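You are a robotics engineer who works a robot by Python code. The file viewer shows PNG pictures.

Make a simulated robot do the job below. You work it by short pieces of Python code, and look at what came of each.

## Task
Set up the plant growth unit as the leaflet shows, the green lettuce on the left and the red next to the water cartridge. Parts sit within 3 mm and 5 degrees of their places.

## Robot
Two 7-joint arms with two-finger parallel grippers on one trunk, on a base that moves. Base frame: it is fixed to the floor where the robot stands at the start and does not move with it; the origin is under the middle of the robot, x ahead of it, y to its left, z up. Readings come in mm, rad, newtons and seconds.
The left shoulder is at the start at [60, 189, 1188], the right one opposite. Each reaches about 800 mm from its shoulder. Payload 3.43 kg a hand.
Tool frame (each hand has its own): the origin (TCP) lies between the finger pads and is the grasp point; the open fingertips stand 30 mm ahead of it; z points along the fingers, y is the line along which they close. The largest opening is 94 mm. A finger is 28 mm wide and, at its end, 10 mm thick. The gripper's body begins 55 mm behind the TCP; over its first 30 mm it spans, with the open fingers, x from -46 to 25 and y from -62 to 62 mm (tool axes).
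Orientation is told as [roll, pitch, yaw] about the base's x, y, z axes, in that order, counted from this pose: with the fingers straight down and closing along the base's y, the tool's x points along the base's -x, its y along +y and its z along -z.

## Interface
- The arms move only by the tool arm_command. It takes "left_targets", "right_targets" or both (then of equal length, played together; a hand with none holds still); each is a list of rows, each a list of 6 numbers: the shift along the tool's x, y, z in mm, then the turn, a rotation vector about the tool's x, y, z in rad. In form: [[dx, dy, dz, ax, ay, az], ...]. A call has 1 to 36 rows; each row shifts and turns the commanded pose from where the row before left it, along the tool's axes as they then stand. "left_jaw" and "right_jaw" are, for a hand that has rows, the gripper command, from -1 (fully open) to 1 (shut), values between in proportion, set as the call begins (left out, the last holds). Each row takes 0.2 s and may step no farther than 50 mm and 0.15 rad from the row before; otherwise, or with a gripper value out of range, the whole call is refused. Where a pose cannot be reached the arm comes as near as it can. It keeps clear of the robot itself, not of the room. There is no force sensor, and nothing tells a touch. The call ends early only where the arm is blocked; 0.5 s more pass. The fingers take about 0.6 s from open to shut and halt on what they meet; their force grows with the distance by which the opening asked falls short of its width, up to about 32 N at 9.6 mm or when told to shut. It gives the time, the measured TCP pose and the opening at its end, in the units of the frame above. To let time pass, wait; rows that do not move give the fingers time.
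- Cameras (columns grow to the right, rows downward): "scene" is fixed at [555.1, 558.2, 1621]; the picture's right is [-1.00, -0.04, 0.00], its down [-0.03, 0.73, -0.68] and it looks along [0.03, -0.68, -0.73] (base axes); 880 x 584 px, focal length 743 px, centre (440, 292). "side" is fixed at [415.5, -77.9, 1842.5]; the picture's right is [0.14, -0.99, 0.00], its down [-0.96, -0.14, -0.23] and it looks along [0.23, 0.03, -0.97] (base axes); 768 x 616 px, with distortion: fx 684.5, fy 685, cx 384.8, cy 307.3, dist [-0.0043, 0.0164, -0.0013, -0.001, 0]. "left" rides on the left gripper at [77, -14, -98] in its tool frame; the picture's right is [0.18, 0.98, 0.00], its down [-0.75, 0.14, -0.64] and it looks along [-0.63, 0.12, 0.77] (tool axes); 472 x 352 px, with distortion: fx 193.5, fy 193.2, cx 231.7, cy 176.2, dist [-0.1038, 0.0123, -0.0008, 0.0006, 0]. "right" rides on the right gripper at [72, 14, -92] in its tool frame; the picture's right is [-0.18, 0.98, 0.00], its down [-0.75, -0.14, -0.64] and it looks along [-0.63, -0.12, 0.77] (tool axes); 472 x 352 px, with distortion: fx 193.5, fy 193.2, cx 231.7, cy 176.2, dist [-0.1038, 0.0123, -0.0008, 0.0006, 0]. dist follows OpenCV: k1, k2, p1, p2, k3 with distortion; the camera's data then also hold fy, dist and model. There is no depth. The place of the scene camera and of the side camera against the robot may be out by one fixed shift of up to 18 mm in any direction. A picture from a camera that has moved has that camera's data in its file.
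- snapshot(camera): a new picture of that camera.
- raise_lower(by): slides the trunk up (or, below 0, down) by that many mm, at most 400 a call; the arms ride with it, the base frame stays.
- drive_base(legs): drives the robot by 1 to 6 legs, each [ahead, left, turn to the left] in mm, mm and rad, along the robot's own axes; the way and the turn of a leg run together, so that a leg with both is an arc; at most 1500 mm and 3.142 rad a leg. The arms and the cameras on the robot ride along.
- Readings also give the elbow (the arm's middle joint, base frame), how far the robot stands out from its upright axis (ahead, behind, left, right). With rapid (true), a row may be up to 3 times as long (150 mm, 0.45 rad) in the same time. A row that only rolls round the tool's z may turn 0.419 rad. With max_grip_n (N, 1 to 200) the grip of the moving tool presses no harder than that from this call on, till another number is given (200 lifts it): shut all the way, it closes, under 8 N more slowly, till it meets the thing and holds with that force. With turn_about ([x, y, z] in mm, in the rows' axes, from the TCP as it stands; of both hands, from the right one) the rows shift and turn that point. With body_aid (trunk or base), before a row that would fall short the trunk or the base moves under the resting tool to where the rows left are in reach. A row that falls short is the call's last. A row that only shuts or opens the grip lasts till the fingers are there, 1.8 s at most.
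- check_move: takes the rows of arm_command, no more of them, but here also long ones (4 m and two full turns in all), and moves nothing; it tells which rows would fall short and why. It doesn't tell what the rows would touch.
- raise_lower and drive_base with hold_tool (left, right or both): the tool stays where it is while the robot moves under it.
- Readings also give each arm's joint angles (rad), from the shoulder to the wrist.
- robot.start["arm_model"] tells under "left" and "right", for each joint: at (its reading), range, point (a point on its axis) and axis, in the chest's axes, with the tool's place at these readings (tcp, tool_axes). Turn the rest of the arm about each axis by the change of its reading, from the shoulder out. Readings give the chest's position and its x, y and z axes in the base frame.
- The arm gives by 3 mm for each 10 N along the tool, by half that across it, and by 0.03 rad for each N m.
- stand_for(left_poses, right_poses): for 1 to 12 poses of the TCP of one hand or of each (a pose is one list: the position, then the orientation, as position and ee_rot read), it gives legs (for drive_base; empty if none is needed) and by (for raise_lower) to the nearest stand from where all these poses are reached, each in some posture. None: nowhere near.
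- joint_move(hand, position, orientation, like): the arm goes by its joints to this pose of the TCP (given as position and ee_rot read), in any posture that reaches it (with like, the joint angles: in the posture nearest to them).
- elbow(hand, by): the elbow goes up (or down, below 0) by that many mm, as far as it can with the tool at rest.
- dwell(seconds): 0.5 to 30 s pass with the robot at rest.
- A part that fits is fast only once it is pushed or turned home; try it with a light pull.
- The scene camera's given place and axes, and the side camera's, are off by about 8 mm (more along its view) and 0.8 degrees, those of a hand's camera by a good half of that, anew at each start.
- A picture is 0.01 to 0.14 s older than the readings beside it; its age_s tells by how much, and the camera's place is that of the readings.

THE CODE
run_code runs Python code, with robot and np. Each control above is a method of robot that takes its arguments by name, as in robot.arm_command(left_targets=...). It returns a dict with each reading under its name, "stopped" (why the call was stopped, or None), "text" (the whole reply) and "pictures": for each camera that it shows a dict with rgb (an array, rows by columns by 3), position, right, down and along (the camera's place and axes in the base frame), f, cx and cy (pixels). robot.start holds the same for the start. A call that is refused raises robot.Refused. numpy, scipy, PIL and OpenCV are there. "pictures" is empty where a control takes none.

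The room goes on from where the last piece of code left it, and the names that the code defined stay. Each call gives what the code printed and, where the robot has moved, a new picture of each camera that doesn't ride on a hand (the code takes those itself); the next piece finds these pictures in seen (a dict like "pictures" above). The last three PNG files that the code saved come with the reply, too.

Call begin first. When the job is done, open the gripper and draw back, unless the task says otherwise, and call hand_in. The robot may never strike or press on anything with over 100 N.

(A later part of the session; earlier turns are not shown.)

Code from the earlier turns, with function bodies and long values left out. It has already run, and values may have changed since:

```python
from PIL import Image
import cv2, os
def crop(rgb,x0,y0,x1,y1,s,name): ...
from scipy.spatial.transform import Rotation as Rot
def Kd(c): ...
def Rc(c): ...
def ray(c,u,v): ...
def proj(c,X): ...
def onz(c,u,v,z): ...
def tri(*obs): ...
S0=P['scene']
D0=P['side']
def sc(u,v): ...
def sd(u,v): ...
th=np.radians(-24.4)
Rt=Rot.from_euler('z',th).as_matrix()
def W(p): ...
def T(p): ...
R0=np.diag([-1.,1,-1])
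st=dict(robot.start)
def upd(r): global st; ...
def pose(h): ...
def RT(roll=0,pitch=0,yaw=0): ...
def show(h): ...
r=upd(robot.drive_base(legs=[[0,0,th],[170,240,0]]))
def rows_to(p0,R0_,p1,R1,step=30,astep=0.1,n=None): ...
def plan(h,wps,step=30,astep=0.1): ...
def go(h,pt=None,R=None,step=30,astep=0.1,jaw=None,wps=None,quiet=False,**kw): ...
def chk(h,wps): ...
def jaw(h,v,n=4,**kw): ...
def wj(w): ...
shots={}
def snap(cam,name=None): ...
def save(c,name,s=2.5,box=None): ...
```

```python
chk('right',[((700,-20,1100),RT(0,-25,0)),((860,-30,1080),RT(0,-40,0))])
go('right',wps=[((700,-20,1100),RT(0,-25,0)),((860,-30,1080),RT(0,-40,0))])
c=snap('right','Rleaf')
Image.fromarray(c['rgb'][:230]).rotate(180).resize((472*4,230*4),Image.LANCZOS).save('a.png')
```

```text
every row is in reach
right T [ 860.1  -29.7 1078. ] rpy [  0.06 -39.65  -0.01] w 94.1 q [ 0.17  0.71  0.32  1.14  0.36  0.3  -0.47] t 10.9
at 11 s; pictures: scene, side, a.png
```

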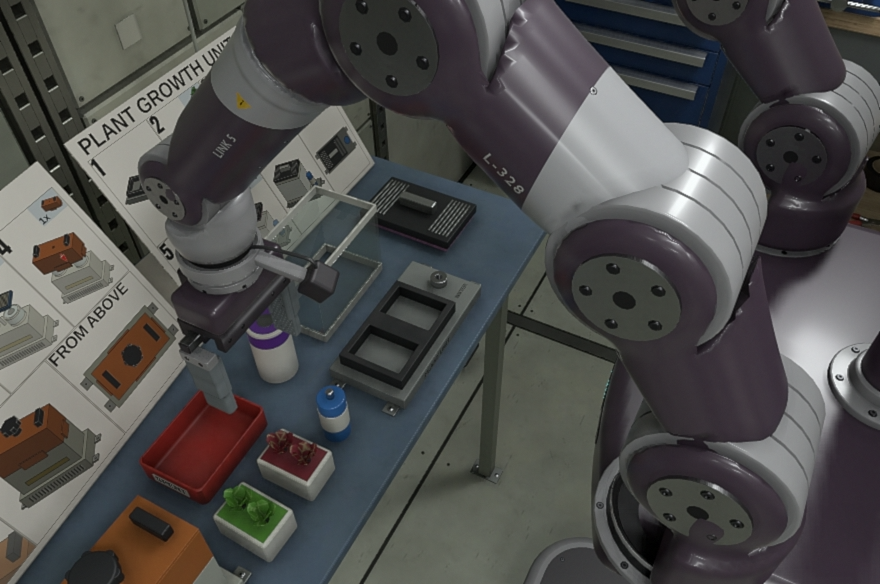

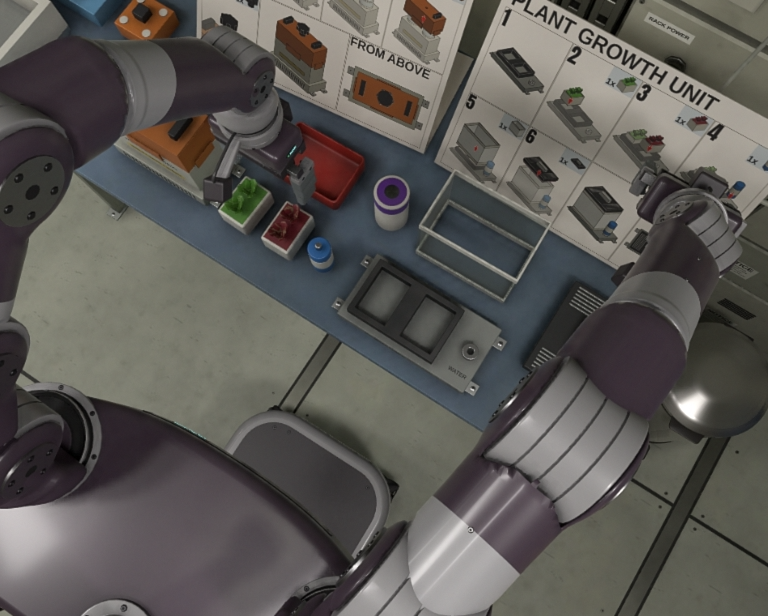

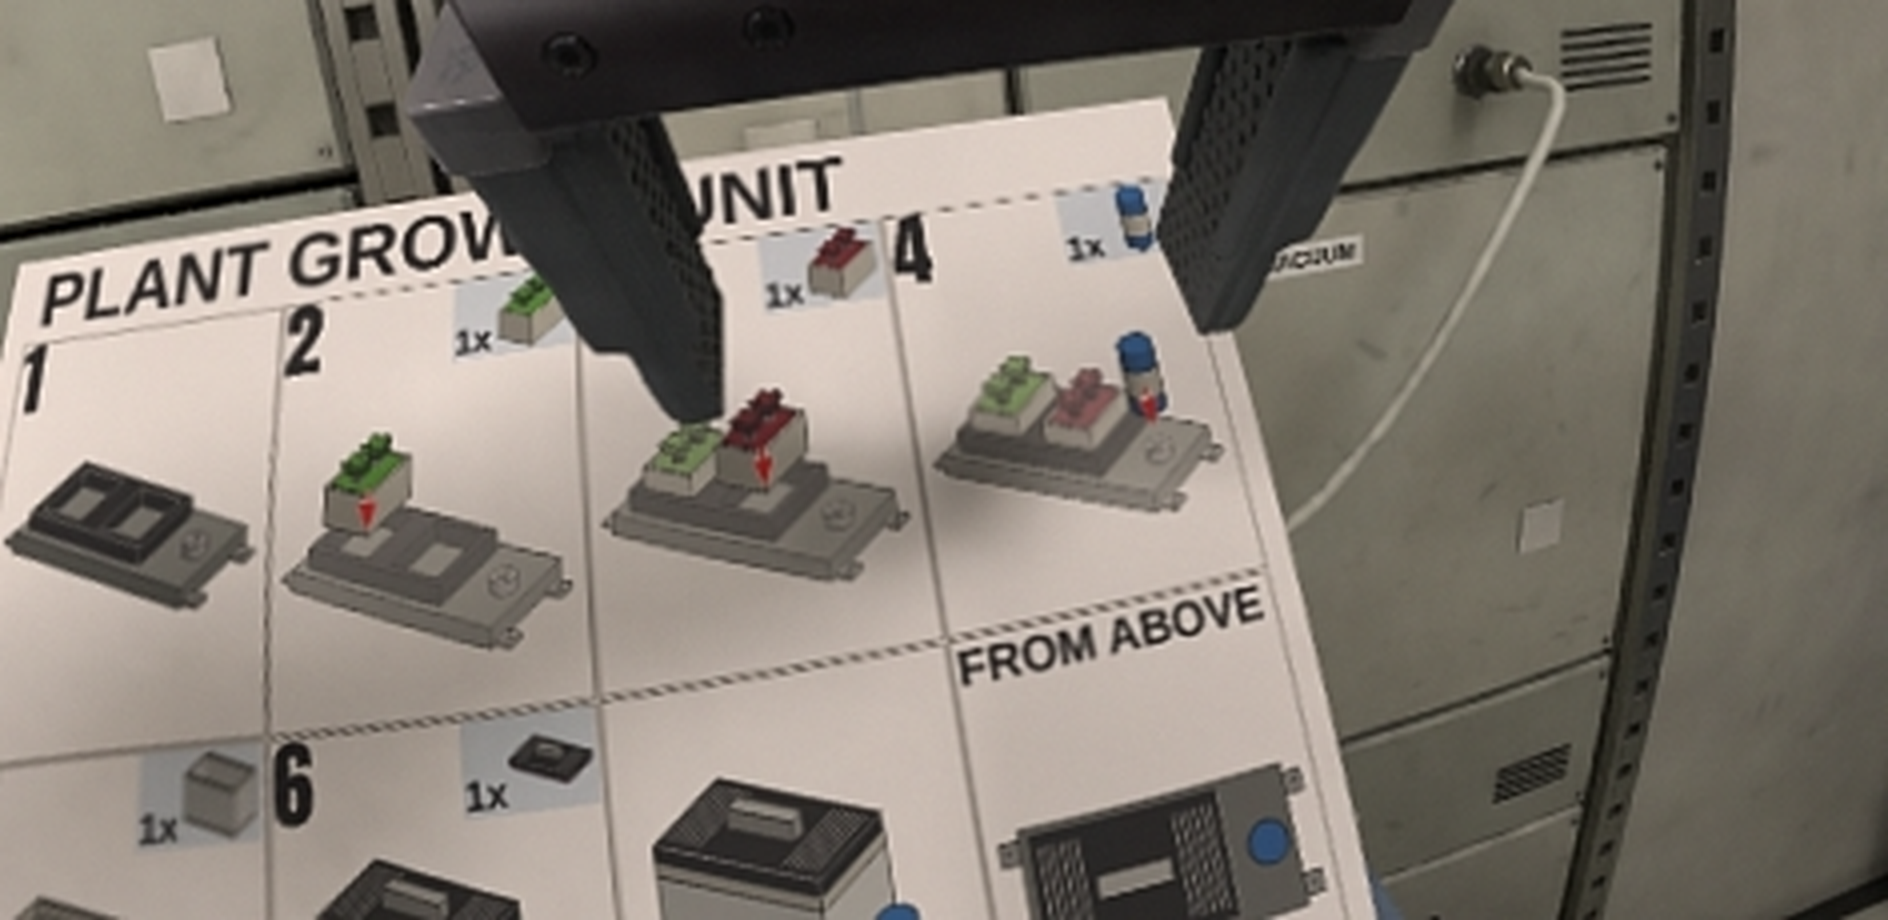

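```python
go('right',wps=[((700,0,1090),RT(0,-20,0)),((620,140,1020),RT())])
snap('right','R2')
for n,p,R in [('R3',(615,170,1010),RT(0,0,50)),('R4',(615,170,1000),RT(0,0,95)),('R5',(600,170,990),RT(0,0,0)),('R6',(615,150,1010),RT(0,0,-50)),('R7',(615,140,1000),RT(0,0,-95)),('R8',(570,170,950),RT(0,0,0)),('R9',(590,150,960),RT(25,0,0)),('R10',(590,150,960),RT(-20,0,0)),('R11',(630,150,980),RT(0,-20,0)),('R12',(570,100,930),RT(0,8,0))]:
    go('right',p,R,astep=0.13); snap('right',n)
def sheet(names,fn,cols=4,s=1):
    ims=[shots[n]['rgb'] for n in names]
    while len(ims)%cols: ims.append(np.zeros_like(ims[0]))
    im=np.vstack([np.hstack(ims[i:i+cols]) for i in range(0,len(ims),cols)])
    Image.fromarray(im).resize((int(im.shape[1]*s),int(im.shape[0]*s)),Image.BICUBIC).save(fn)
sheet(['R%d'%i for i in range(1,13)],'a.png')
```

```text
right T [ 621.7  138.7 1017.1] rpy [-0.23 -0.46 -0.07] w 94.1 q [-0.22  0.41  0.43  1.66 -0.01  0.64  0.24] t 13.8
right T [ 611.9  170.4 1010.3] rpy [ 0.11 -0.29 50.13] w 94.1 q [-0.3   0.42  0.44  1.65  0.    0.63 -0.58] t 15.5
right T [ 615.6  170.1 1001.8] rpy [ 0.11  0.06 95.27] w 94.1 q [-0.29  0.45  0.44  1.62 -0.    0.62 -1.36] t 17.3
right T [599.8 170.5 989.7] rpy [-0.34  0.23 -0.52] w 94.1 q [-0.31  0.44  0.47  1.68 -0.01  0.56  0.33] t 20.3
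right T [ 615.5  150.2 1011.8] rpy [  0.     0.11 -49.97] w 94.1 q [-0.25  0.42  0.44  1.66  0.    0.62  1.12] t 22.1
right T [614.8 137.8 999.1] rpy [  0.11   0.11 -95.  ] w 94.1 q [-0.22  0.44  0.46  1.66  0.    0.57  1.88] t 23.8
right T [567.9 170.3 947.3] rpy [0.23 0.11 0.39] w 94.1 q [-0.33  0.44  0.56  1.75  0.01  0.39  0.33] t 26.9
right T [591.3 151.3 962.2] rpy [24.92  0.11 -0.24] w 94.1 q [-0.03  0.36  0.75  1.6   0.86  0.59 -0.72] t 28.2
right T [590.8 150.9 960.3] rpy [-20.28  -0.29   0.05] w 94.1 q [-0.44  0.55  0.51  1.6  -0.51  0.7   0.87] t 29.9
right T [628.1 146.1 978.5] rpy [  0.06 -20.28  -0.24] w 94.1 q [-0.28  0.24  0.77  1.69 -0.78  0.14  1.05] t 31.7
right T [570.5 102.  930.9] rpy [0.17 8.25 0.16] w 94.1 q [-0.13  0.74  0.15  1.93  0.05  0.46  0.09] t 33.6
at 34 s; pictures: scene, side, a.png
```

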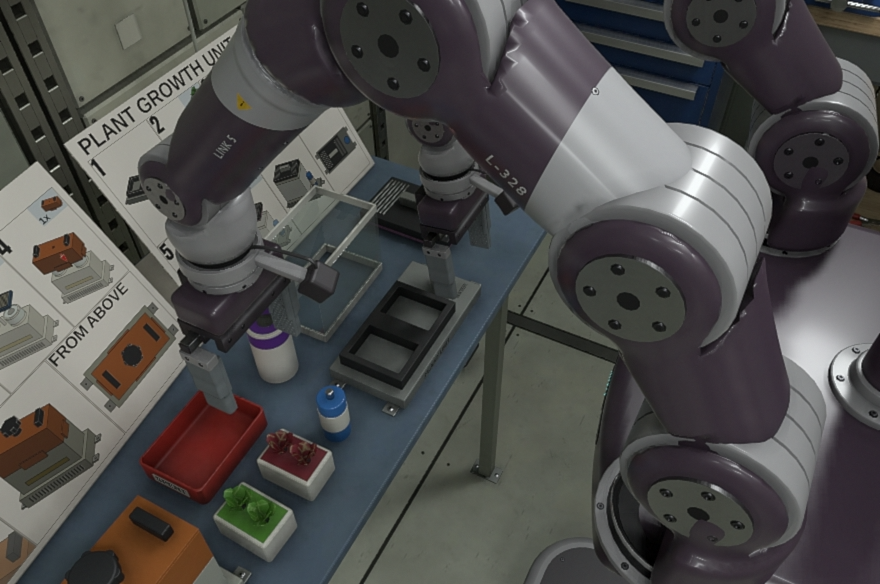

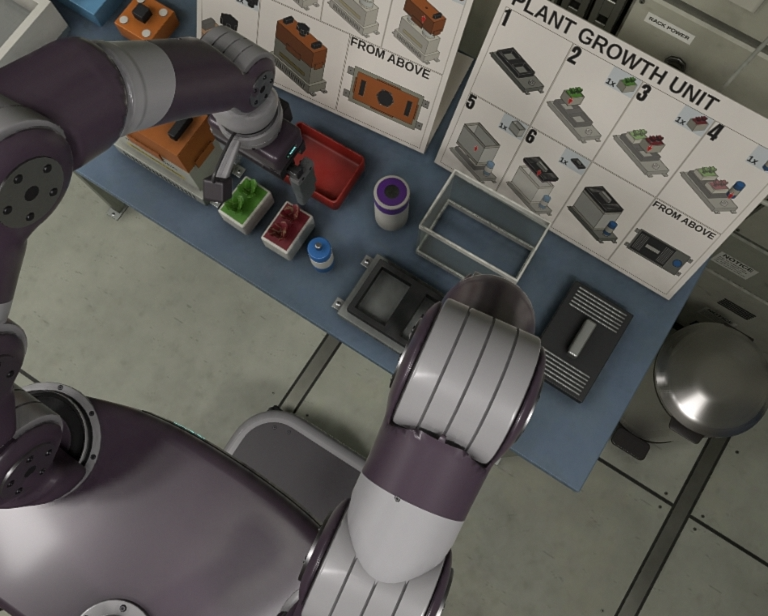

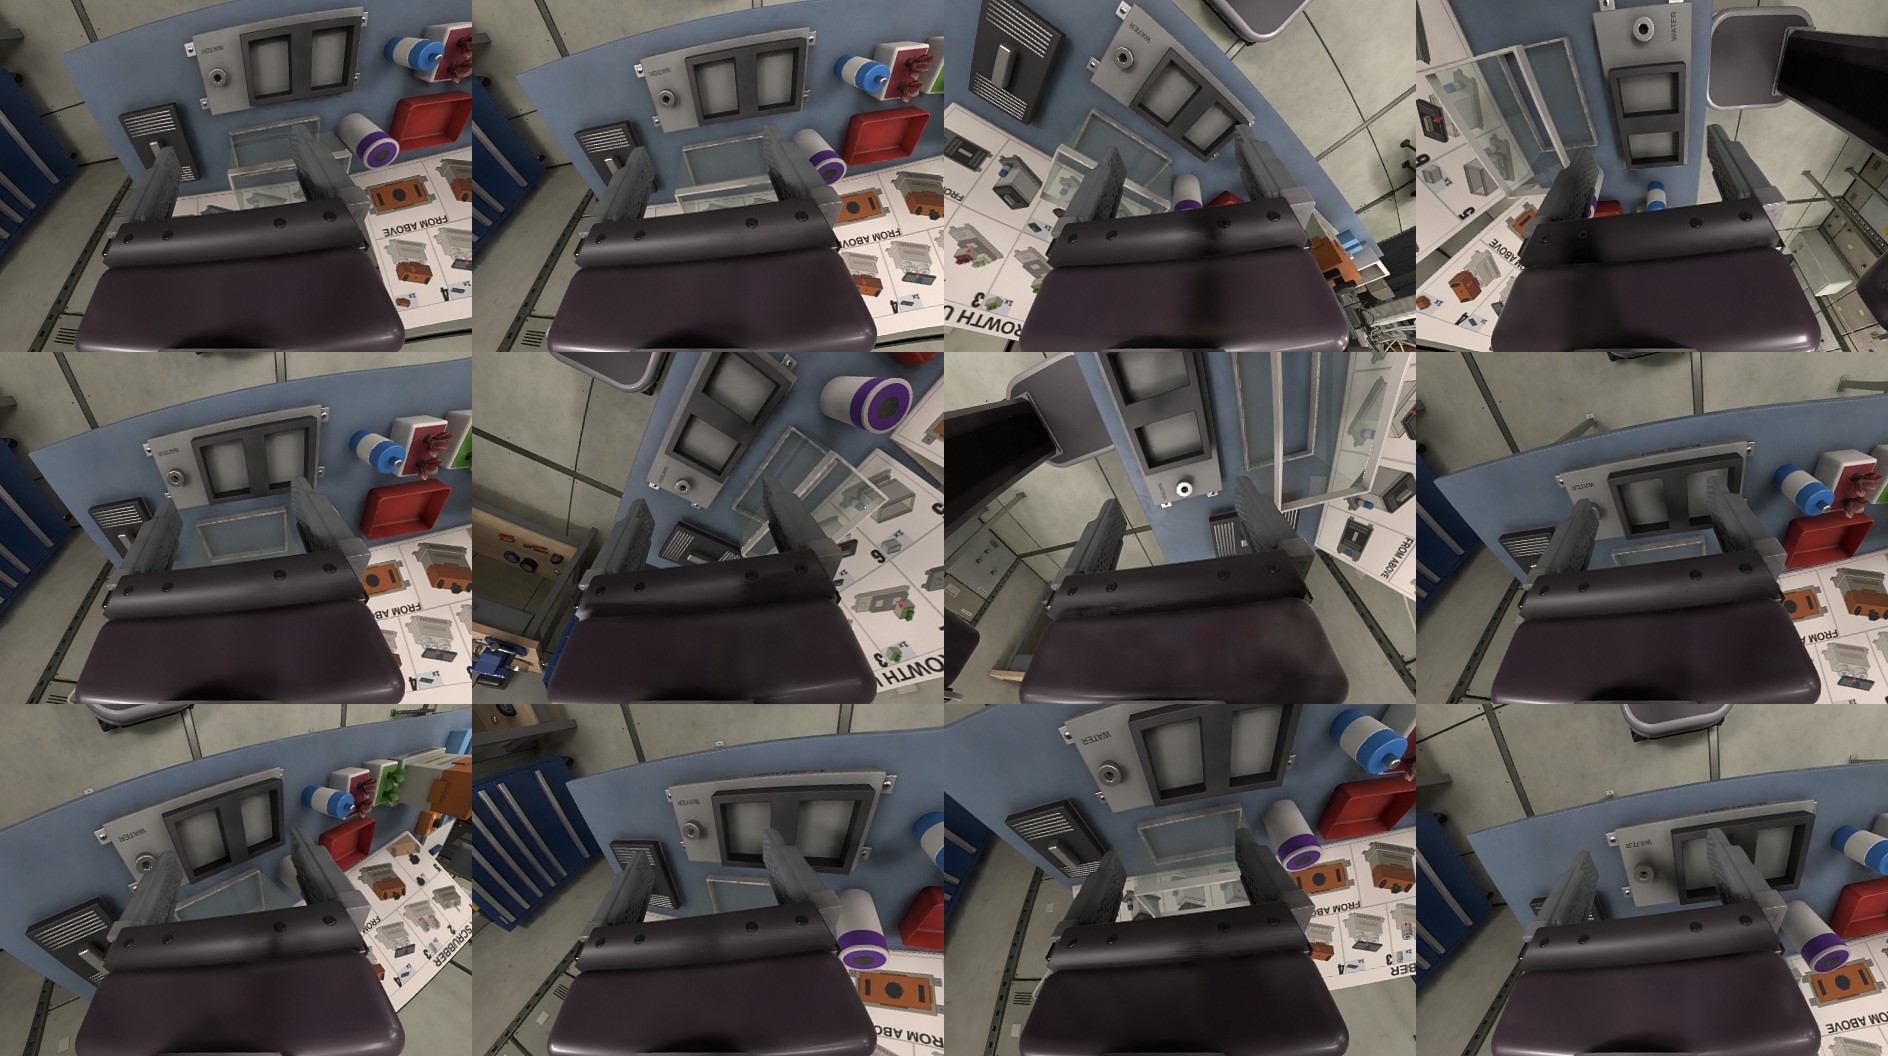

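```python
go('right',wps=[((570,80,1020),RT()),((650,-20,1000),RT())]); snap('right','R13')
go('right',(560,-100,1050),RT())
for n,p,R in [('L2',(630,330,1020),RT(0,0,0)),('L3',(620,230,1010),RT(0,0,0)),('L4',(615,210,1010),RT(0,0,-50)),('L5',(615,200,1000),RT(0,0,-95)),('L6',(600,200,990),RT(0,0,0)),('L7',(615,230,1010),RT(0,0,50)),('L8',(615,250,1000),RT(0,0,95)),('L9',(570,220,960),RT(0,0,0)),('L10',(590,200,970),RT(-25,0,0)),('L11',(590,230,980),RT(20,0,0)),('L12',(630,230,990),RT(0,-20,0)),('L13',(600,400,990),RT(0,0,0))]:
    go('left',p,R,astep=0.13); snap('left',n)
sheet(['L%d'%i for i in range(2,14)],'a.png')
```

```text
right T [650.2 -21.1 999.4] rpy [-0.11 -0.06  0.28] w 94.1 q [ 0.18  0.7   0.06  1.76 -0.    0.62 -0.17] t 36.0
right T [ 559.1  -96.3 1048.9] rpy [-0.17 -0.11 -0.24] w 94.1 q [ 0.43  0.43  0.08  2.02 -0.    0.6  -0.42] t 37.5
left T [ 629.8  331.6 1020.1] rpy [ 0.   -0.06  0.16] w 94.0 q [-0.24  0.5   0.3   1.67  0.    0.66  0.24] t 39.2
left T [ 619.9  229.4 1010.7] rpy [ 0.06 -0.06  0.16] w 94.0 q [-0.48  0.6   0.27  1.56  0.    0.71  0.47] t 40.6
left T [ 614.6  209.6 1007.7] rpy [ -0.06   0.17 -50.26] w 94.0 q [-0.52  0.61  0.28  1.53  0.    0.72 -0.36] t 42.4
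left T [ 614.9  200.8 1001. ] rpy [  0.11  -0.06 -95.23] w 94.0 q [-0.54  0.64  0.28  1.5  -0.    0.71 -1.13] t 44.2
left T [600.2 199.9 991.2] rpy [0.17 0.   0.45] w 94.0 q [-0.56  0.61  0.33  1.54  0.    0.66  0.56] t 47.1
left T [ 614.6  231.2 1009.1] rpy [-0.46  0.23 50.3 ] w 94.0 q [-0.48  0.56  0.32  1.56  0.01  0.69  1.34] t 48.9
left T [ 614.   248.3 1000.1] rpy [ 0.34 -0.29 94.93] w 94.0 q [-0.44  0.56  0.34  1.57 -0.    0.67  2.1 ] t 50.7
left T [571.2 220.9 958.8] rpy [ 0.11 -0.57 -0.47] w 94.0 q [-0.56  0.55  0.44  1.65 -0.01  0.49  0.56] t 53.6
left T [589.9 200.5 970.3] rpy [-25.15  -0.17   0.05] w 94.0 q [-0.38  0.47  0.61  1.57  0.95  0.51 -0.48] t 54.8
left T [590.9 230.3 980.7] rpy [19.77  0.23  0.45] w 94.0 q [-0.64  0.73  0.27  1.49 -0.35  0.89  0.9 ] t 56.8
left T [630.  226.8 990.4] rpy [  0.4  -19.71  -0.52] w 94.0 q [-0.55  0.47  0.48  1.67 -0.69  0.29  1.18] t 58.1
left T [598.8 399.1 992.2] rpy [-0.11 -0.23 -0.07] w 94.0 q [-0.08  0.5   0.28  1.89  0.    0.46  0.07] t 59.9
at 60 s; pictures: scene, side, a.png
```

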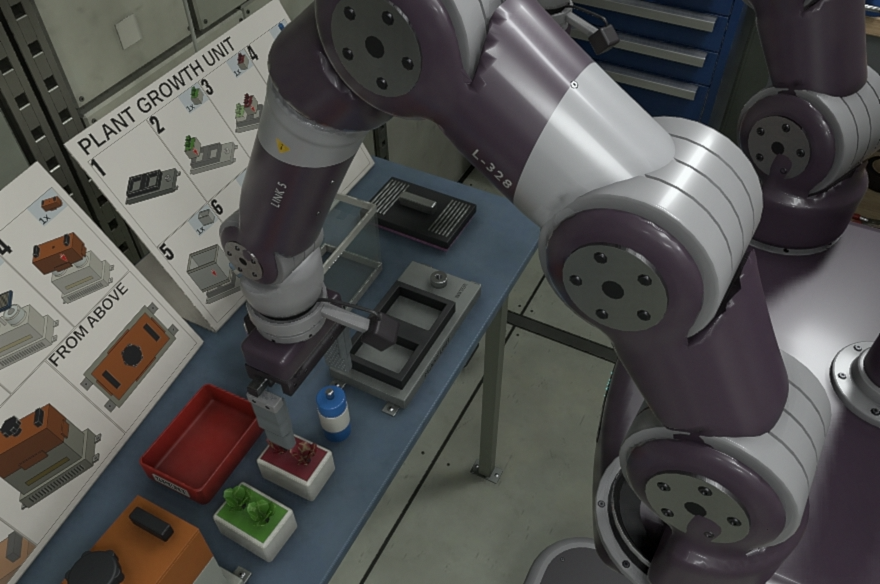

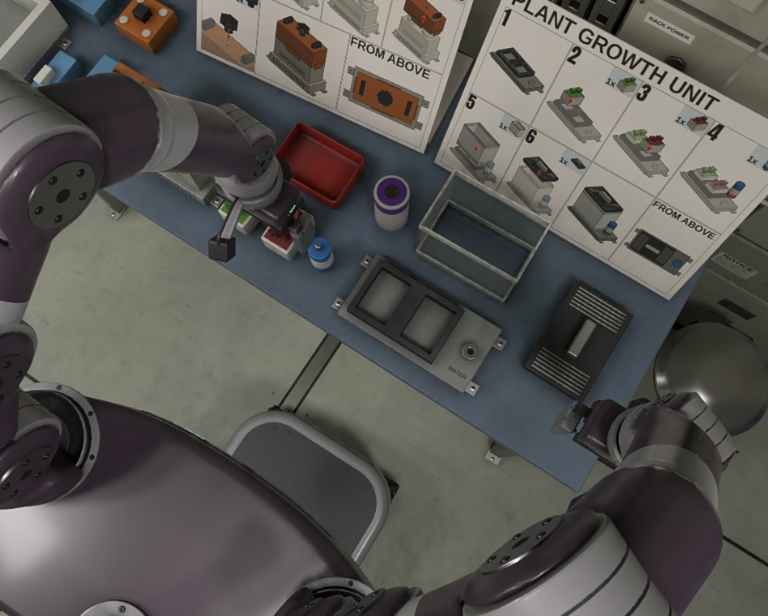

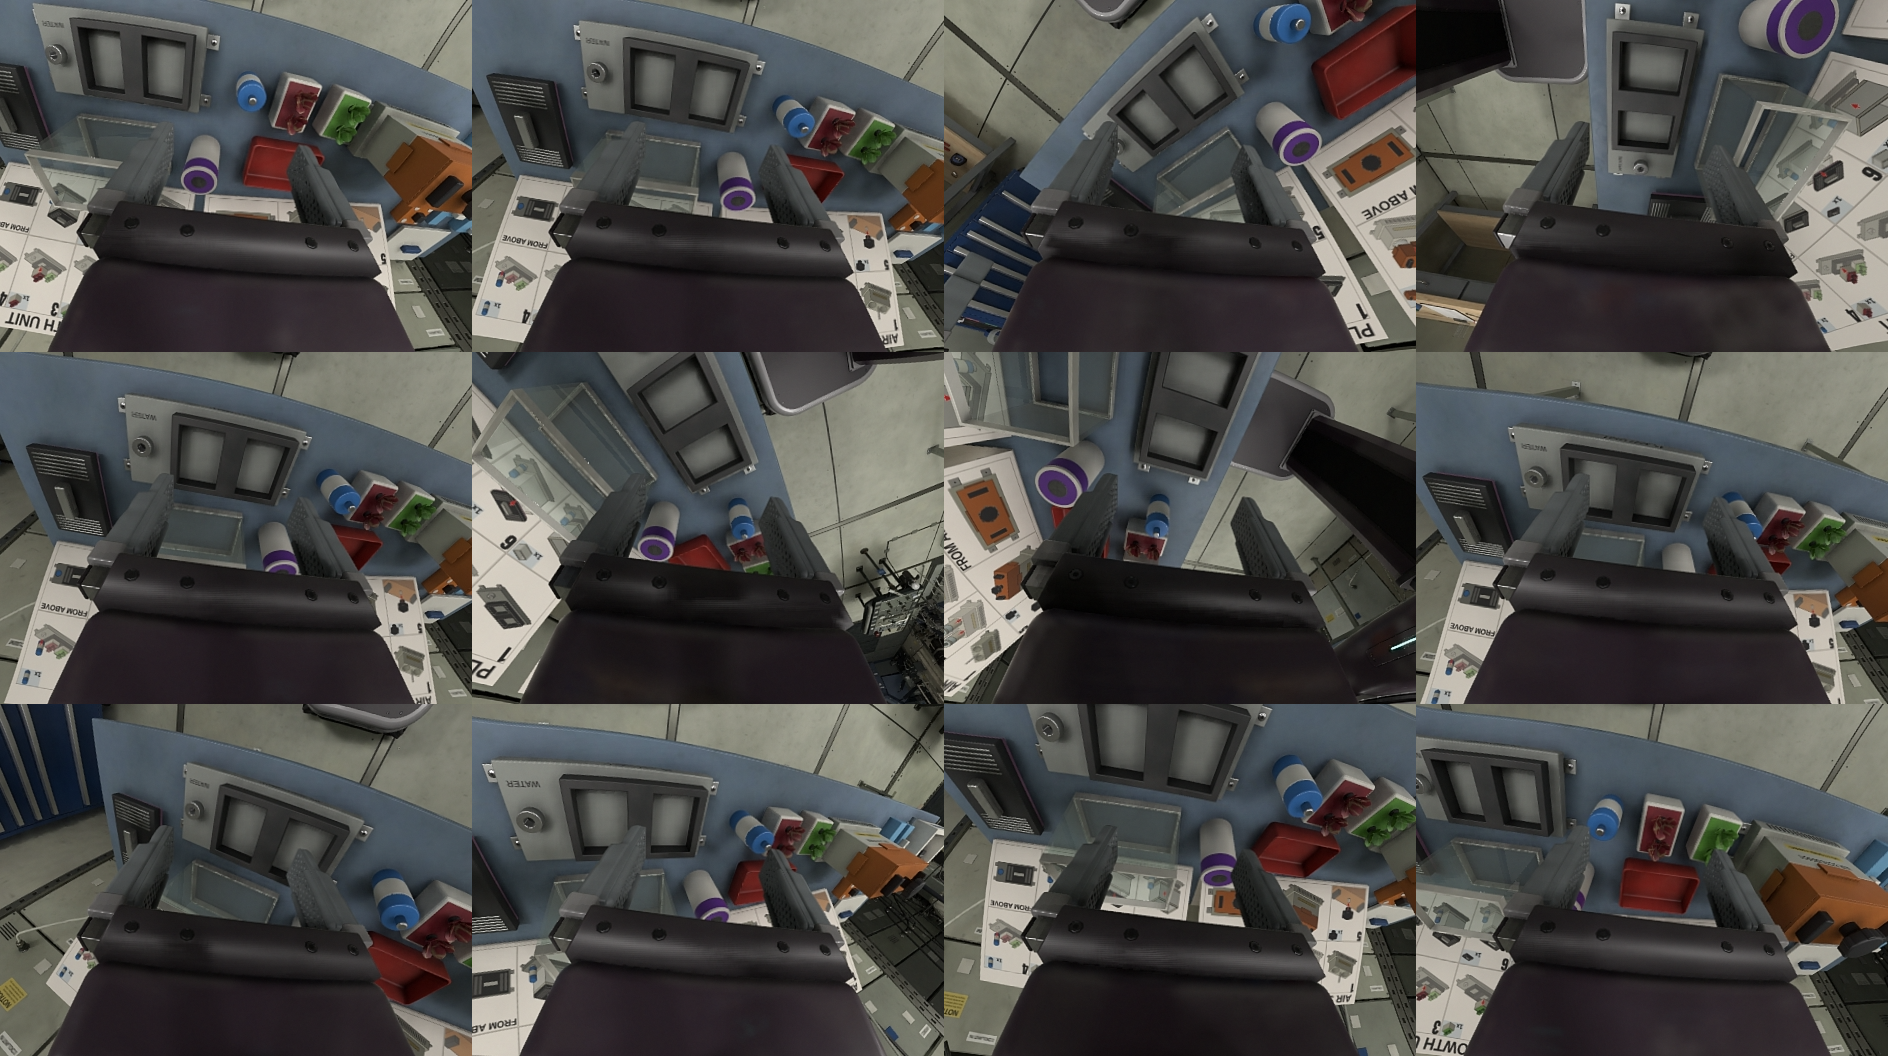

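```python
for n in ['L1','L4','L8','L10','R1','R4','R7','R9']:
    c=shots[n];p,R=c['tool'];print(n,(R.T@(c['position']-p)).round(2),Rot.from_matrix(R.T@Rc(c)).as_rotvec().round(4))
def ortho(c,z,a0,a1,l0,l1,s=3):
    aa=a1-(np.arange(int((a1-a0)*s))+.5)/s; ll=l1-(np.arange(int((l1-l0)*s))+.5)/s
    A,L=np.meshgrid(aa,ll,indexing='ij');X=np.stack([A,L,np.full_like(A,z)],-1).reshape(-1,3)@Rt.T
    uv=fproj(c,X).reshape(len(aa),len(ll),2).astype(np.float32)
    return cv2.remap(c['rgb'],uv[...,0],uv[...,1],cv2.INTER_CUBIC)
def fproj(c,X,pos=None,R=None):
    pos=c['position'] if pos is None else pos; R=Rc(c) if R is None else R
    Y=(np.atleast_2d(X)-pos)@R; x=Y[:,0]/Y[:,2];y=Y[:,1]/Y[:,2]
    k1,k2,p1,p2,k3=c.get('dist',np.zeros(5));r2=x*x+y*y;f=1+k1*r2+k2*r2*r2
    xd=x*f+2*p1*x*y+p2*(r2+2*x*x);yd=y*f+p1*(r2+2*y*y)+2*p2*x*y
    return np.stack([c['f']*xd+c['cx'],c.get('fy',c['f'])*yd+c['cy']],1)
def grid(im,a0,a1,l0,l1,s,g=20):
    im=im.copy()
    for a in range(int(np.ceil(a0/g)*g),int(a1),g):
        y=int((a1-a)*s);cv2.line(im,(0,y),(8,y),(255,255,0),1);cv2.putText(im,str(a),(10,y+4),0,.35,(255,255,0),1)
    for l in range(int(np.ceil(l0/g)*g),int(l1),g):
        x=int((l1-l)*s);cv2.line(im,(x,0),(x,8),(255,255,0),1);cv2.putText(im,str(l),(x-10,20),0,.35,(255,255,0),1)
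    return im
def osheet(cs,z,a0,a1,l0,l1,s,fn,cols=3,g=20):
    ims=[grid(ortho(c,z,a0,a1,l0,l1,s),a0,a1,l0,l1,s,g) for c in cs]
    while len(ims)%cols: ims.append(np.zeros_like(ims[0]))
    Image.fromarray(np.vstack([np.hstack(ims[i:i+cols]) for i in range(0,len(ims),cols)])).save(fn)
osheet([shots[n] for n in ['R1','R2','R4','R7','R9','R10','L2','L3','L5','L8','L10','L11']],862,540,700,40,310,2.2,'a.png')
```

```text
L1 [ 77.4  -14.7  -99.21] [-0.58  -0.481  1.326]
L4 [ 78.53 -14.62 -99.75] [-0.579 -0.481  1.324]
L8 [ 76.09 -14.71 -98.87] [-0.583 -0.484  1.326]
L10 [ 76.65 -14.54 -98.82] [-0.581 -0.481  1.325]
R1 [ 71.03  13.07 -93.31] [-0.505 -0.611  1.676]
R4 [ 73.    11.73 -92.1 ] [-0.509 -0.608  1.676]
R7 [ 73.35  14.73 -92.32] [-0.506 -0.609  1.674]
R9 [ 71.31  12.72 -92.51] [-0.509 -0.61   1.676]
at 60 s; pictures: a.png
```

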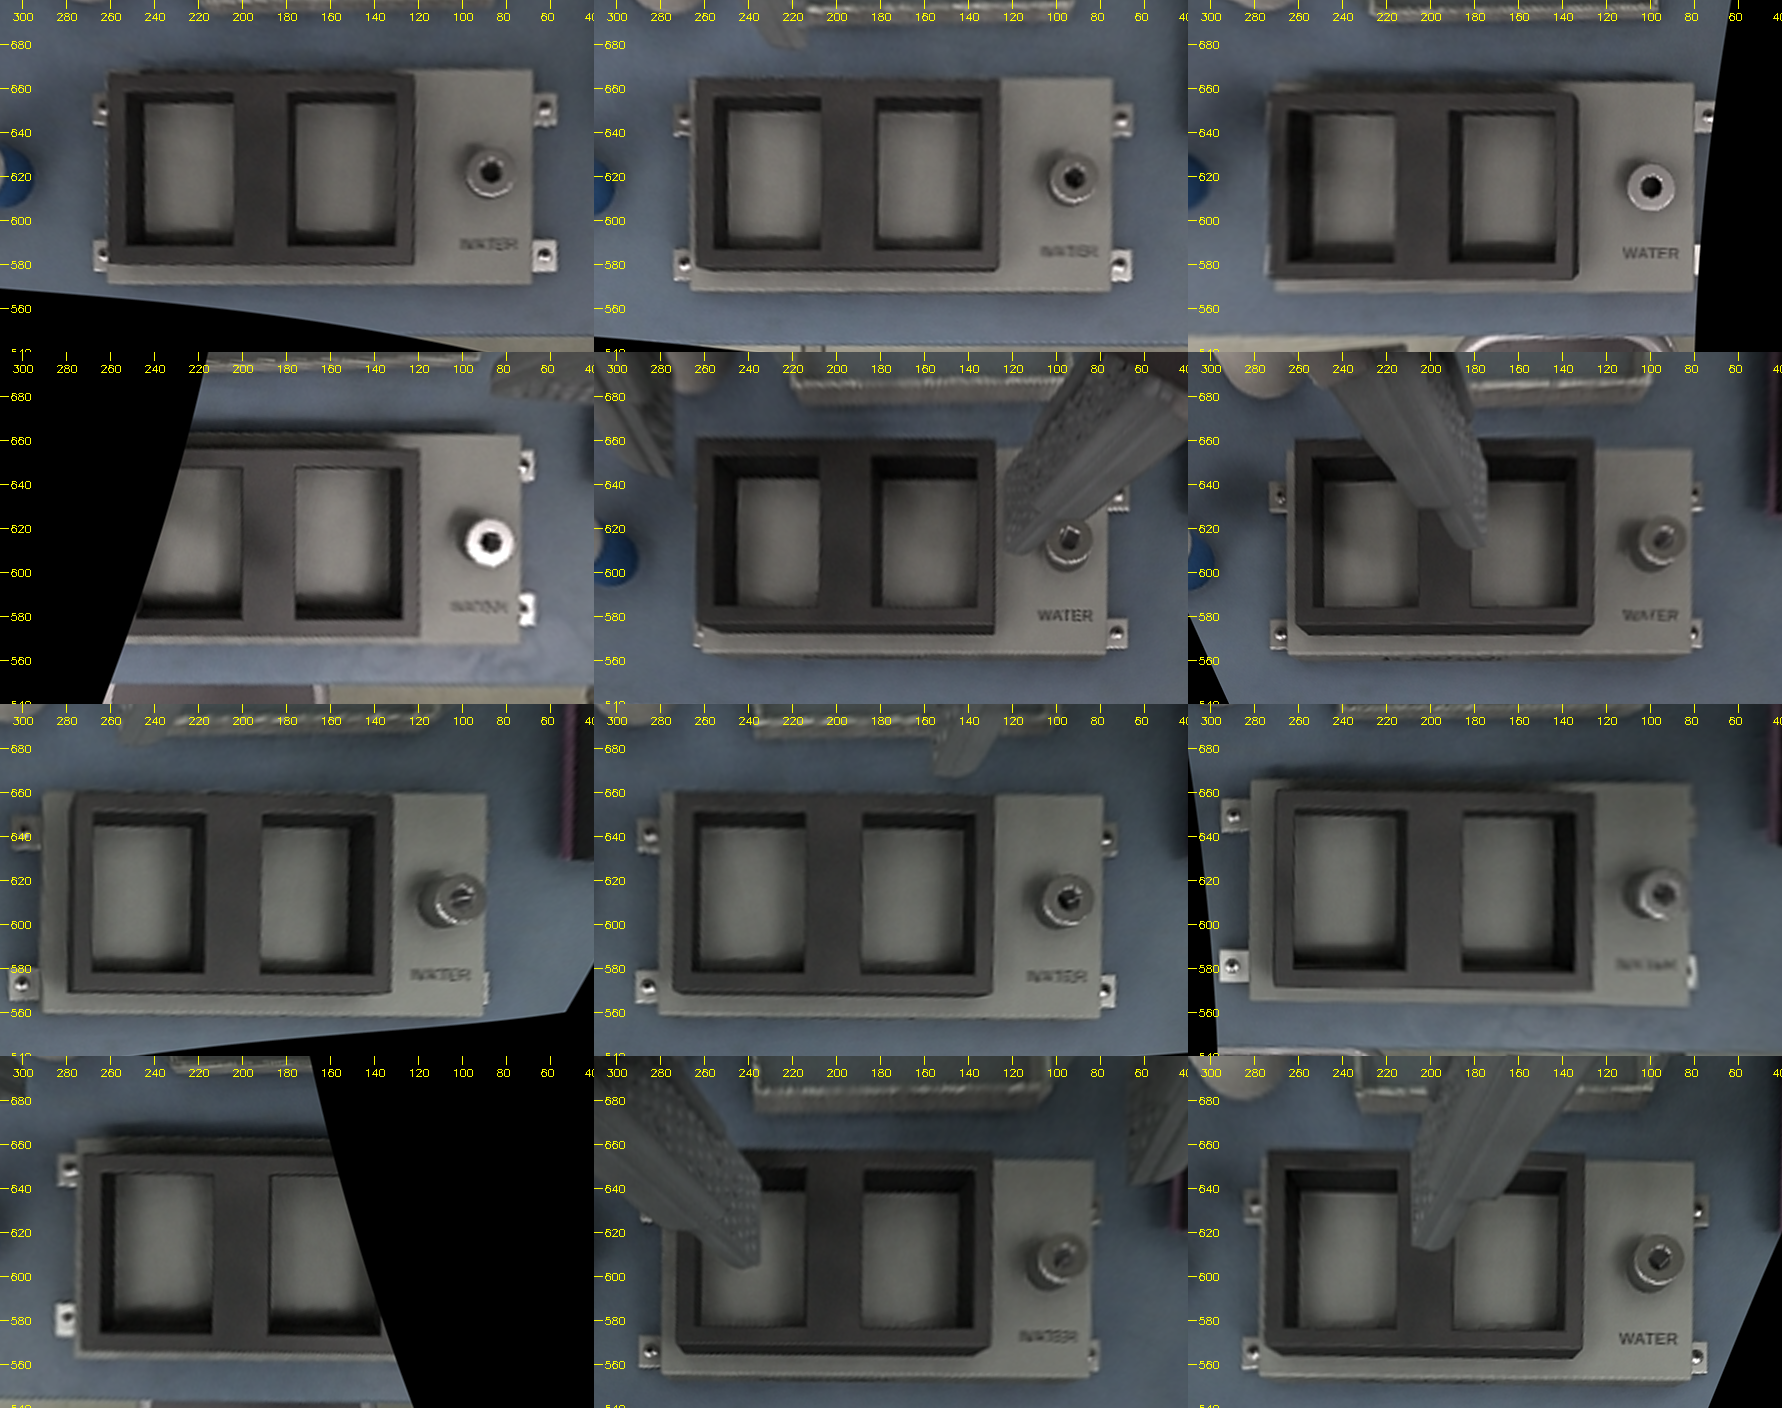

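```python
from scipy.optimize import least_squares
from scipy.ndimage import map_coordinates, gaussian_filter
for h,pre in(('left','L'),('right','R')):
    A=[];b=[]
    for n,c in shots.items():
        if n[0]==pre:
            p,R=c['tool'];A.append(np.hstack([R,np.eye(3)]));b.append(c['position']-p)
    A=np.vstack(A);b=np.hstack(b);x=np.linalg.lstsq(A,b,rcond=None)[0];print(h,x,(A@x-b).std())
order=['R1','R2','R4','R7','R9','R10','L2','L3','L5','L8','L10','L11']
man={'R1':dict(BR=(413,75),FR=(414,264),port=(491,173),RTL=(288,92),RBL=(288,246),LTR=(234,92),LBR=(234,245)),
'R2':dict(BR=(999,80),FR=(999,268),port=(1074,178),RTL=(874,97),RBL=(874,250),LTR=(821,97),LBR=(821,250)),
'R4':dict(port=(1651,186),LTR=(1395,111),LBR=(1395,263)),
'R7':dict(BR=(419,449),FR=(419,635),port=(491,542),RTL=(296,466),RBL=(296,618)),
'R9':dict(BR=(995,440),FR=(995,626),port=(1069,538),LBR=(820,607),LTR=(820,457)),
'R10':dict(BR=(1593,440),FR=(1593,626),port=(1663,538),RBL=(1471,607)),
'L2':dict(BR=(393,796),FR=(392,993),port=(461,898),RTL=(261,813),RBL=(261,973),LBR=(206,973)),
'L3':dict(BR=(995,796),FR=(994,990),port=(1070,900),RTL=(863,813),RBL=(862,970),LTR=(807,813),LBR=(806,970)),
'L5':dict(BR=(1594,795),FR=(1593,990),port=(1662,894),RTL=(1462,812),RBL=(1462,971)),
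'L8':dict(LTR=(214,1174),LBR=(212,1333)),
'L10':dict(BR=(993,1152),FR=(991,1343),port=(1064,1257),RBL=(863,1326),LBR=(807,1326)),
'L11':dict(BR=(1585,1153),FR=(1583,1349),port=(1661,1257),RBL=(1454,1330),LBR=(1397,1329))}
obs=[];names=['BR','FR','port','RTL','RBL','LTR','LBR']
for i,n in enumerate(order):
    for k,(x,y) in man[n].items():
        x-=594*(i%3);y-=352*(i//3)
        obs.append((n,names.index(k),fproj(shots[n],W((700-y/2.2,310-x/2.2,862)))[0]))
def campose(c,he):
    R=Rc(c);return c['position']+R@he[:3],R@Rot.from_rotvec(he[3:]).as_matrix()
def res(x):
    he={'left':x[:6],'right':x[6:12]};X=x[12:].reshape(-1,3);r=[]
    for n,k,uv in obs:
        c=shots[n];r+=list(fproj(c,W(X[k]),*campose(c,he[c['cam']]))[0]-uv)
    return np.r_[r,x[:3]/4,x[3:6]/.008,x[6:9]/4,x[9:12]/.008]
x0=np.r_[np.zeros(12),np.tile([615,180,860],7)]
s=least_squares(res,x0,x_scale='jac');print(s.x[:12],s.x[12:].reshape(-1,3),s.fun.std())
HE={'left':s.x[:6],'right':s.x[6:12]}
```

```text
left [ 77.529 -14.553 -98.011   0.043   0.81    0.923] 0.6870746581172749
right [ 72.813  13.622 -93.849   1.23   -0.419  -0.828] 0.8371604001743316
[ -3.643   0.528  -3.719   0.005   0.011  -0.004  -1.296  -1.21  -16.261   0.004   0.002   0.001] [[659.617 124.952 856.632]
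 [568.268 124.685 856.733]
 [614.036  86.897 850.369]
 [651.589 185.466 855.765]
 [576.878 185.468 856.941]
 [650.385 211.284 857.906]
 [576.592 211.579 857.686]] 0.6556531588303397
at 60 s; pictures: none, as the robot has not moved
```

```python
def mkmask(cam):
    m=np.ones((352,472),np.uint8)
    if cam=='left':
        polys=[[(0,1056),(220,700),(260,580),(330,510),(400,400),(450,350),(500,345),(535,375),(530,470),(490,600),(880,650),(850,500),(895,425),(930,430),(1000,500),(1075,640),(1130,700),(1160,830),(1300,1056)]]
    else:
        polys=[[(200,1056),(295,750),(320,680),(400,540),(440,490),(485,430),(525,430),(550,510),(535,640),(900,595),(865,460),(865,370),(905,362),(950,410),(985,425),(1110,570),(1120,750),(1230,1056)]]
    for p in polys: cv2.fillPoly(m,[(np.array(p)/3).astype(np.int32)],0)
    return cv2.erode(m,np.ones((7,7),np.uint8))
MASK={k:mkmask(k) for k in('left','right')}
def chan(c,kind):
    key='_'+kind
    if key not in c:
        im=c['rgb'].astype(float)
        g={'g':im.mean(2),'rb':im[...,0]-im[...,2],'br':im[...,2]-im[...,0],'b':im[...,2],'r':im[...,0],'min':im.min(2)}[kind]
        c[key]=gaussian_filter(g,0.5)
    return c[key]
def findedge(c,pos,R,X,Xn,Xt,pol,kind='g',rng=3,minc=4,mask=True):
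    # X points, Xn = X+outward, Xt = X+tangent (world); pol=+1: brighter outward
    uv=fproj(c,X,pos,R);t=fproj(c,Xt,pos,R)-uv;t/=np.linalg.norm(t,axis=1)[:,None]
    n=np.stack([-t[:,1],t[:,0]],1);sg=np.sign(((fproj(c,Xn,pos,R)-uv)*n).sum(1));n*=sg[:,None]
    s=np.arange(-rng-.5,rng+.51,.125);g=chan(c,kind);H,Wd=g.shape
    pr=0
    for k in(-1,0,1):
        Q=uv[:,None]+s[None,:,None]*n[:,None]+k*t[:,None]
        pr=pr+map_coordinates(g,[Q[...,1],Q[...,0]],order=3,mode='nearest')/3
    d=(pr[:,8:]-pr[:,:-8]);d=d*pol if pol else abs(d);ss=s[4:-4];j=d.argmax(1);ok=(j>0)&(j<len(ss)-1)&(d.max(1)>minc)
    ok&=(uv[:,0]>4)&(uv[:,0]<Wd-5)&(uv[:,1]>4)&(uv[:,1]<H-5)&(((X-pos)@R[:,2])>20)
    if mask and c['cam'] in MASK:
        ui=np.clip(uv.round().astype(int),0,[Wd-1,H-1]);ok&=MASK[c['cam']][ui[:,1],ui[:,0]]>0
    return uv+n*ss[j][:,None],n,ok
def rect_edges(ca,cl,ha,hl,yaw,z,n=8,mg=0.85):
    # list of (points, outward normal, tangent) in world
    Rz=Rot.from_euler('z',yaw).as_matrix();out=[];s=np.linspace(-mg,mg,n)
    for nx,ny in((1,0),(-1,0),(0,1),(0,-1)):
        loc=np.stack([nx*ha+abs(ny)*s*ha,ny*hl+abs(nx)*s*hl,0*s],1)
        out.append(((loc@Rz.T+[ca,cl,z])@Rt.T,Rt@Rz@[nx,ny,0],Rt@Rz@[abs(ny),abs(nx),0]))
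    return out
# tray params: ca,cl,yaw,z1,z0,ha,hl,pa,pl,dl, base: ba,bl0,bhl
def tray_rects(m):
    ca,cl,yaw,z1,z0,ha,hl,pa,pl,dl,ba,bo,bl=m;u=np.array([-np.sin(yaw),np.cos(yaw)])
    o={}
    for nm,z in(('t',z1),('b',z0)):
        o['out'+nm]=rect_edges(ca,cl,ha,hl,yaw,z,14)
        o['L'+nm]=rect_edges(ca+dl*u[0],cl+dl*u[1],pa,pl,yaw,z,8,.7)
        o['R'+nm]=rect_edges(ca-dl*u[0],cl-dl*u[1],pa,pl,yaw,z,8,.7)
    o['base']=rect_edges(ca+bo*u[0],cl+bo*u[1],ba,bl,yaw,z0,14)
    return o
def tray_obs(c,pos,R,m,rng):
    o=tray_rects(m);res=[]
    def add(key,i,pol,kind='g',minc=4):
        X,n,t=o[key][i];uv,nn,ok=findedge(c,pos,R,X,X+n,X+t,pol,kind,rng,minc)
        if ok.sum()>=3:res.append((key,i,np.where(ok)[0],uv[ok],nn[ok]))
    for i in range(4):
        X,n,t=o['outt'][i];v=(pos-X.mean(0));f=v@n/v[2]
        if f<-0.02:add('outt',i,1)
        elif f>0.2:add('outb',i,1,minc=8)
        for k in'LR':
            X,n,t=o[k+'t'][i];v=(pos-X.mean(0));f=-v@n/v[2]
            if f<-0.12:add(k+'t',i,-1)
            elif f>0.25:add(k+'t',i,1,minc=3);add(k+'b',i,-1,minc=6)
        X,n,t=o['base'][i];v=(pos-X.mean(0));f=v@n/v[2]
        if f<0 and (i in(1,3) or f>-0.15):add('base',i,-1,'r',8)
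    return res
cal=[n for n in shots if n not in('Rleaf','R13')]
m=np.array([614,198.4,0,857,843,45.5,73.5,37.3,26,39,53,-27,110.])
PP={n:np.zeros(6) for n in cal}
def cp(c,he=None,pp=None):
    he=HE[c['cam']] if he is None else he
    pos,R=campose(c,he)
    if pp is not None:
        tc=c['tool'][0];dR=Rot.from_rotvec(pp[3:]).as_matrix();pos=tc+dR@(pos-tc)+pp[:3];R=dR@R
    return pos,R
from scipy.sparse import lil_matrix
def fit_tray(rng,sp=0.5,sr=0.002):
    global m,HE,PP
    O={n:tray_obs(shots[n],*cp(shots[n],None,PP[n]),m,rng) for n in cal}
    def res(x):
        o=tray_rects(x[12:25]);r=[]
        for j,n in enumerate(cal):
            c=shots[n];pos,R=cp(c,x[:6] if n[0]=='L' else x[6:12],x[25+6*j:31+6*j])
            if not O[n]:continue
            X=np.vstack([o[k][i][0][idx] for k,i,idx,uv,nn in O[n]]);uv=np.vstack([a[3] for a in O[n]]);nn=np.vstack([a[4] for a in O[n]])
            e=((fproj(c,X,pos,R)-uv)*nn).sum(1)/0.3
            r.append(np.sign(e)*np.sqrt(np.log1p(e*e))*0.6)
        pr=np.r_[x[:12]/np.tile([4,4,8,.008,.008,.008],2),x[25:]/np.tile([sp]*3+[sr]*3,len(cal))]
        return np.r_[np.hstack(r),pr]
    x0=np.r_[HE['left'],HE['right'],m,np.hstack([PP[n] for n in cal])]
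    s=least_squares(res,x0,x_scale='jac',max_nfev=12)
    x=s.x;HE={'left':x[:6],'right':x[6:12]};m=x[12:25];PP={n:x[25+6*j:31+6*j] for j,n in enumerate(cal)}
    sd_=np.sqrt(np.diag(np.linalg.inv(s.jac.T@s.jac)))
    print(len(s.fun),s.fun.std(),'\n',x[:12],'\n',m,'\n sd',sd_[:25],'\n pp',x[25:].reshape(-1,6).std(0)*[1,1,1,1e3,1e3,1e3])
import time;t0=time.time()
fit_tray(3);print(time.time()-t0);fit_tray(1.5)
```

```text
2697 0.5152915354469079 
 [ -2.19   -0.49   -2.847   0.      0.002  -0.004  -1.08   -0.171 -18.605   0.006   0.001   0.002] 
 [ 614.057  198.761   -0.005  858.196  839.722   46.195   74.209   36.851   26.089   39.269   42.177 5936.948 6074.62 ] 
 sd [  0.465   0.628   0.559   0.002   0.002   0.002   0.624   0.623   0.577   0.002   0.002   0.002   0.199   0.189   0.002   0.681   0.697   0.101   0.14
   0.087   0.059   0.078   4.727 262.958 262.951] 
 pp [0.498 0.425 0.291 1.052 1.29  0.602]
35.36684322357178
2557 0.38062181216406504 
 [ -2.192  -0.49   -2.85    0.      0.002  -0.004  -1.08   -0.172 -18.609   0.006   0.001   0.002] 
 [ 614.057  198.761   -0.005  858.198  839.716   46.194   74.211   36.85    26.088   39.267 -450.086 5937.026 6074.542] 
 sd [    0.461     0.626     0.557     0.002     0.002     0.002     0.633     0.628     0.571     0.002     0.002     0.002     0.2       0.189     0.002
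     0.678     0.694     0.103     0.14      0.086     0.059     0.078  1333.421 15924.174 15925.512] 
 pp [0.499 0.426 0.292 1.058 1.296 0.596]
at 60 s; pictures: none, as the robot has not moved
```

```python
m[10:]=[53,-27,110]
def C(c):
    # calibrated copy
    c=shots[c] if isinstance(c,str) else c
    d=dict(c)
    if c['cam'] in HE:
        n=[k for k in PP if shots[k] is c]
        pos,R=cp(c,None,PP[n[0]] if n else None);d.update(position=pos,right=R[:,0],down=R[:,1],along=R[:,2])
    return d
def overlay(c,lines,fn=None,s=3,box=None,col=(255,255,0)):
    H,Wd=c['rgb'].shape[:2];x0,y0,x1,y1=box or(0,0,Wd,H)
    im=cv2.resize(np.ascontiguousarray(c['rgb'][y0:y1,x0:x1]),None,fx=s,fy=s,interpolation=cv2.INTER_CUBIC)
    for L in lines:
        L=np.atleast_2d(L)
        if len(L)>1:L=np.vstack([np.linspace(L[i],L[i+1],6) for i in range(len(L)-1)])
        uv=(fproj(c,L)-[x0,y0]+.5)*s-.5
        if len(L)==1:cv2.drawMarker(im,tuple(int(v) for v in uv[0].round()),(255,0,0),cv2.MARKER_CROSS,9,1)
        else:cv2.polylines(im,[(uv*16).round().astype(np.int32)],False,col,1,cv2.LINE_AA,4)
    if fn:Image.fromarray(im).save(fn)
    return im
def rect(ca,cl,ha,hl,yaw,z):
    Rz=Rot.from_euler('z',yaw).as_matrix()
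    return (np.array([[ha,hl,0],[ha,-hl,0],[-ha,-hl,0],[-ha,hl,0],[ha,hl,0]])@Rz.T+[ca,cl,z])@Rt.T
def circ(ca,cl,r,z):
    t=np.linspace(0,2*np.pi,25);return np.stack([ca+r*np.cos(t),cl+r*np.sin(t),z+0*t],1)@Rt.T
def traylines():
    ca,cl,yaw,z1,z0,ha,hl,pa,pl,dl=m[:10];u=np.array([-np.sin(yaw),np.cos(yaw)])
    return [rect(ca,cl,ha,hl,yaw,z1),rect(ca+dl*u[0],cl+dl*u[1],pa,pl,yaw,z1),rect(ca-dl*u[0],cl-dl*u[1],pa,pl,yaw,z1)]
def fingerlines(c,w=94):
    p,R=c['tool'];return [np.array([[14,s*w/2,-30],[14,s*w/2,30],[-14,s*w/2,30],[-14,s*w/2,-30]])@R.T+p for s in(1,-1)]
ims=[overlay(C(n),traylines()+fingerlines(shots[n]),s=4,box=(60,0,420,240)) for n in['L6','R5']]
Image.fromarray(ims[0]).save('a.png');Image.fromarray(ims[1]).save('b.png')
osheet([C(n) for n in ['R1','R2','R4','R7','R9','R10','L2','L3','L5','L8','L10','L11']],858.2,540,700,40,310,2.2,'c.png')
```

```text
at 60 s; pictures: a.png, b.png, c.png
```

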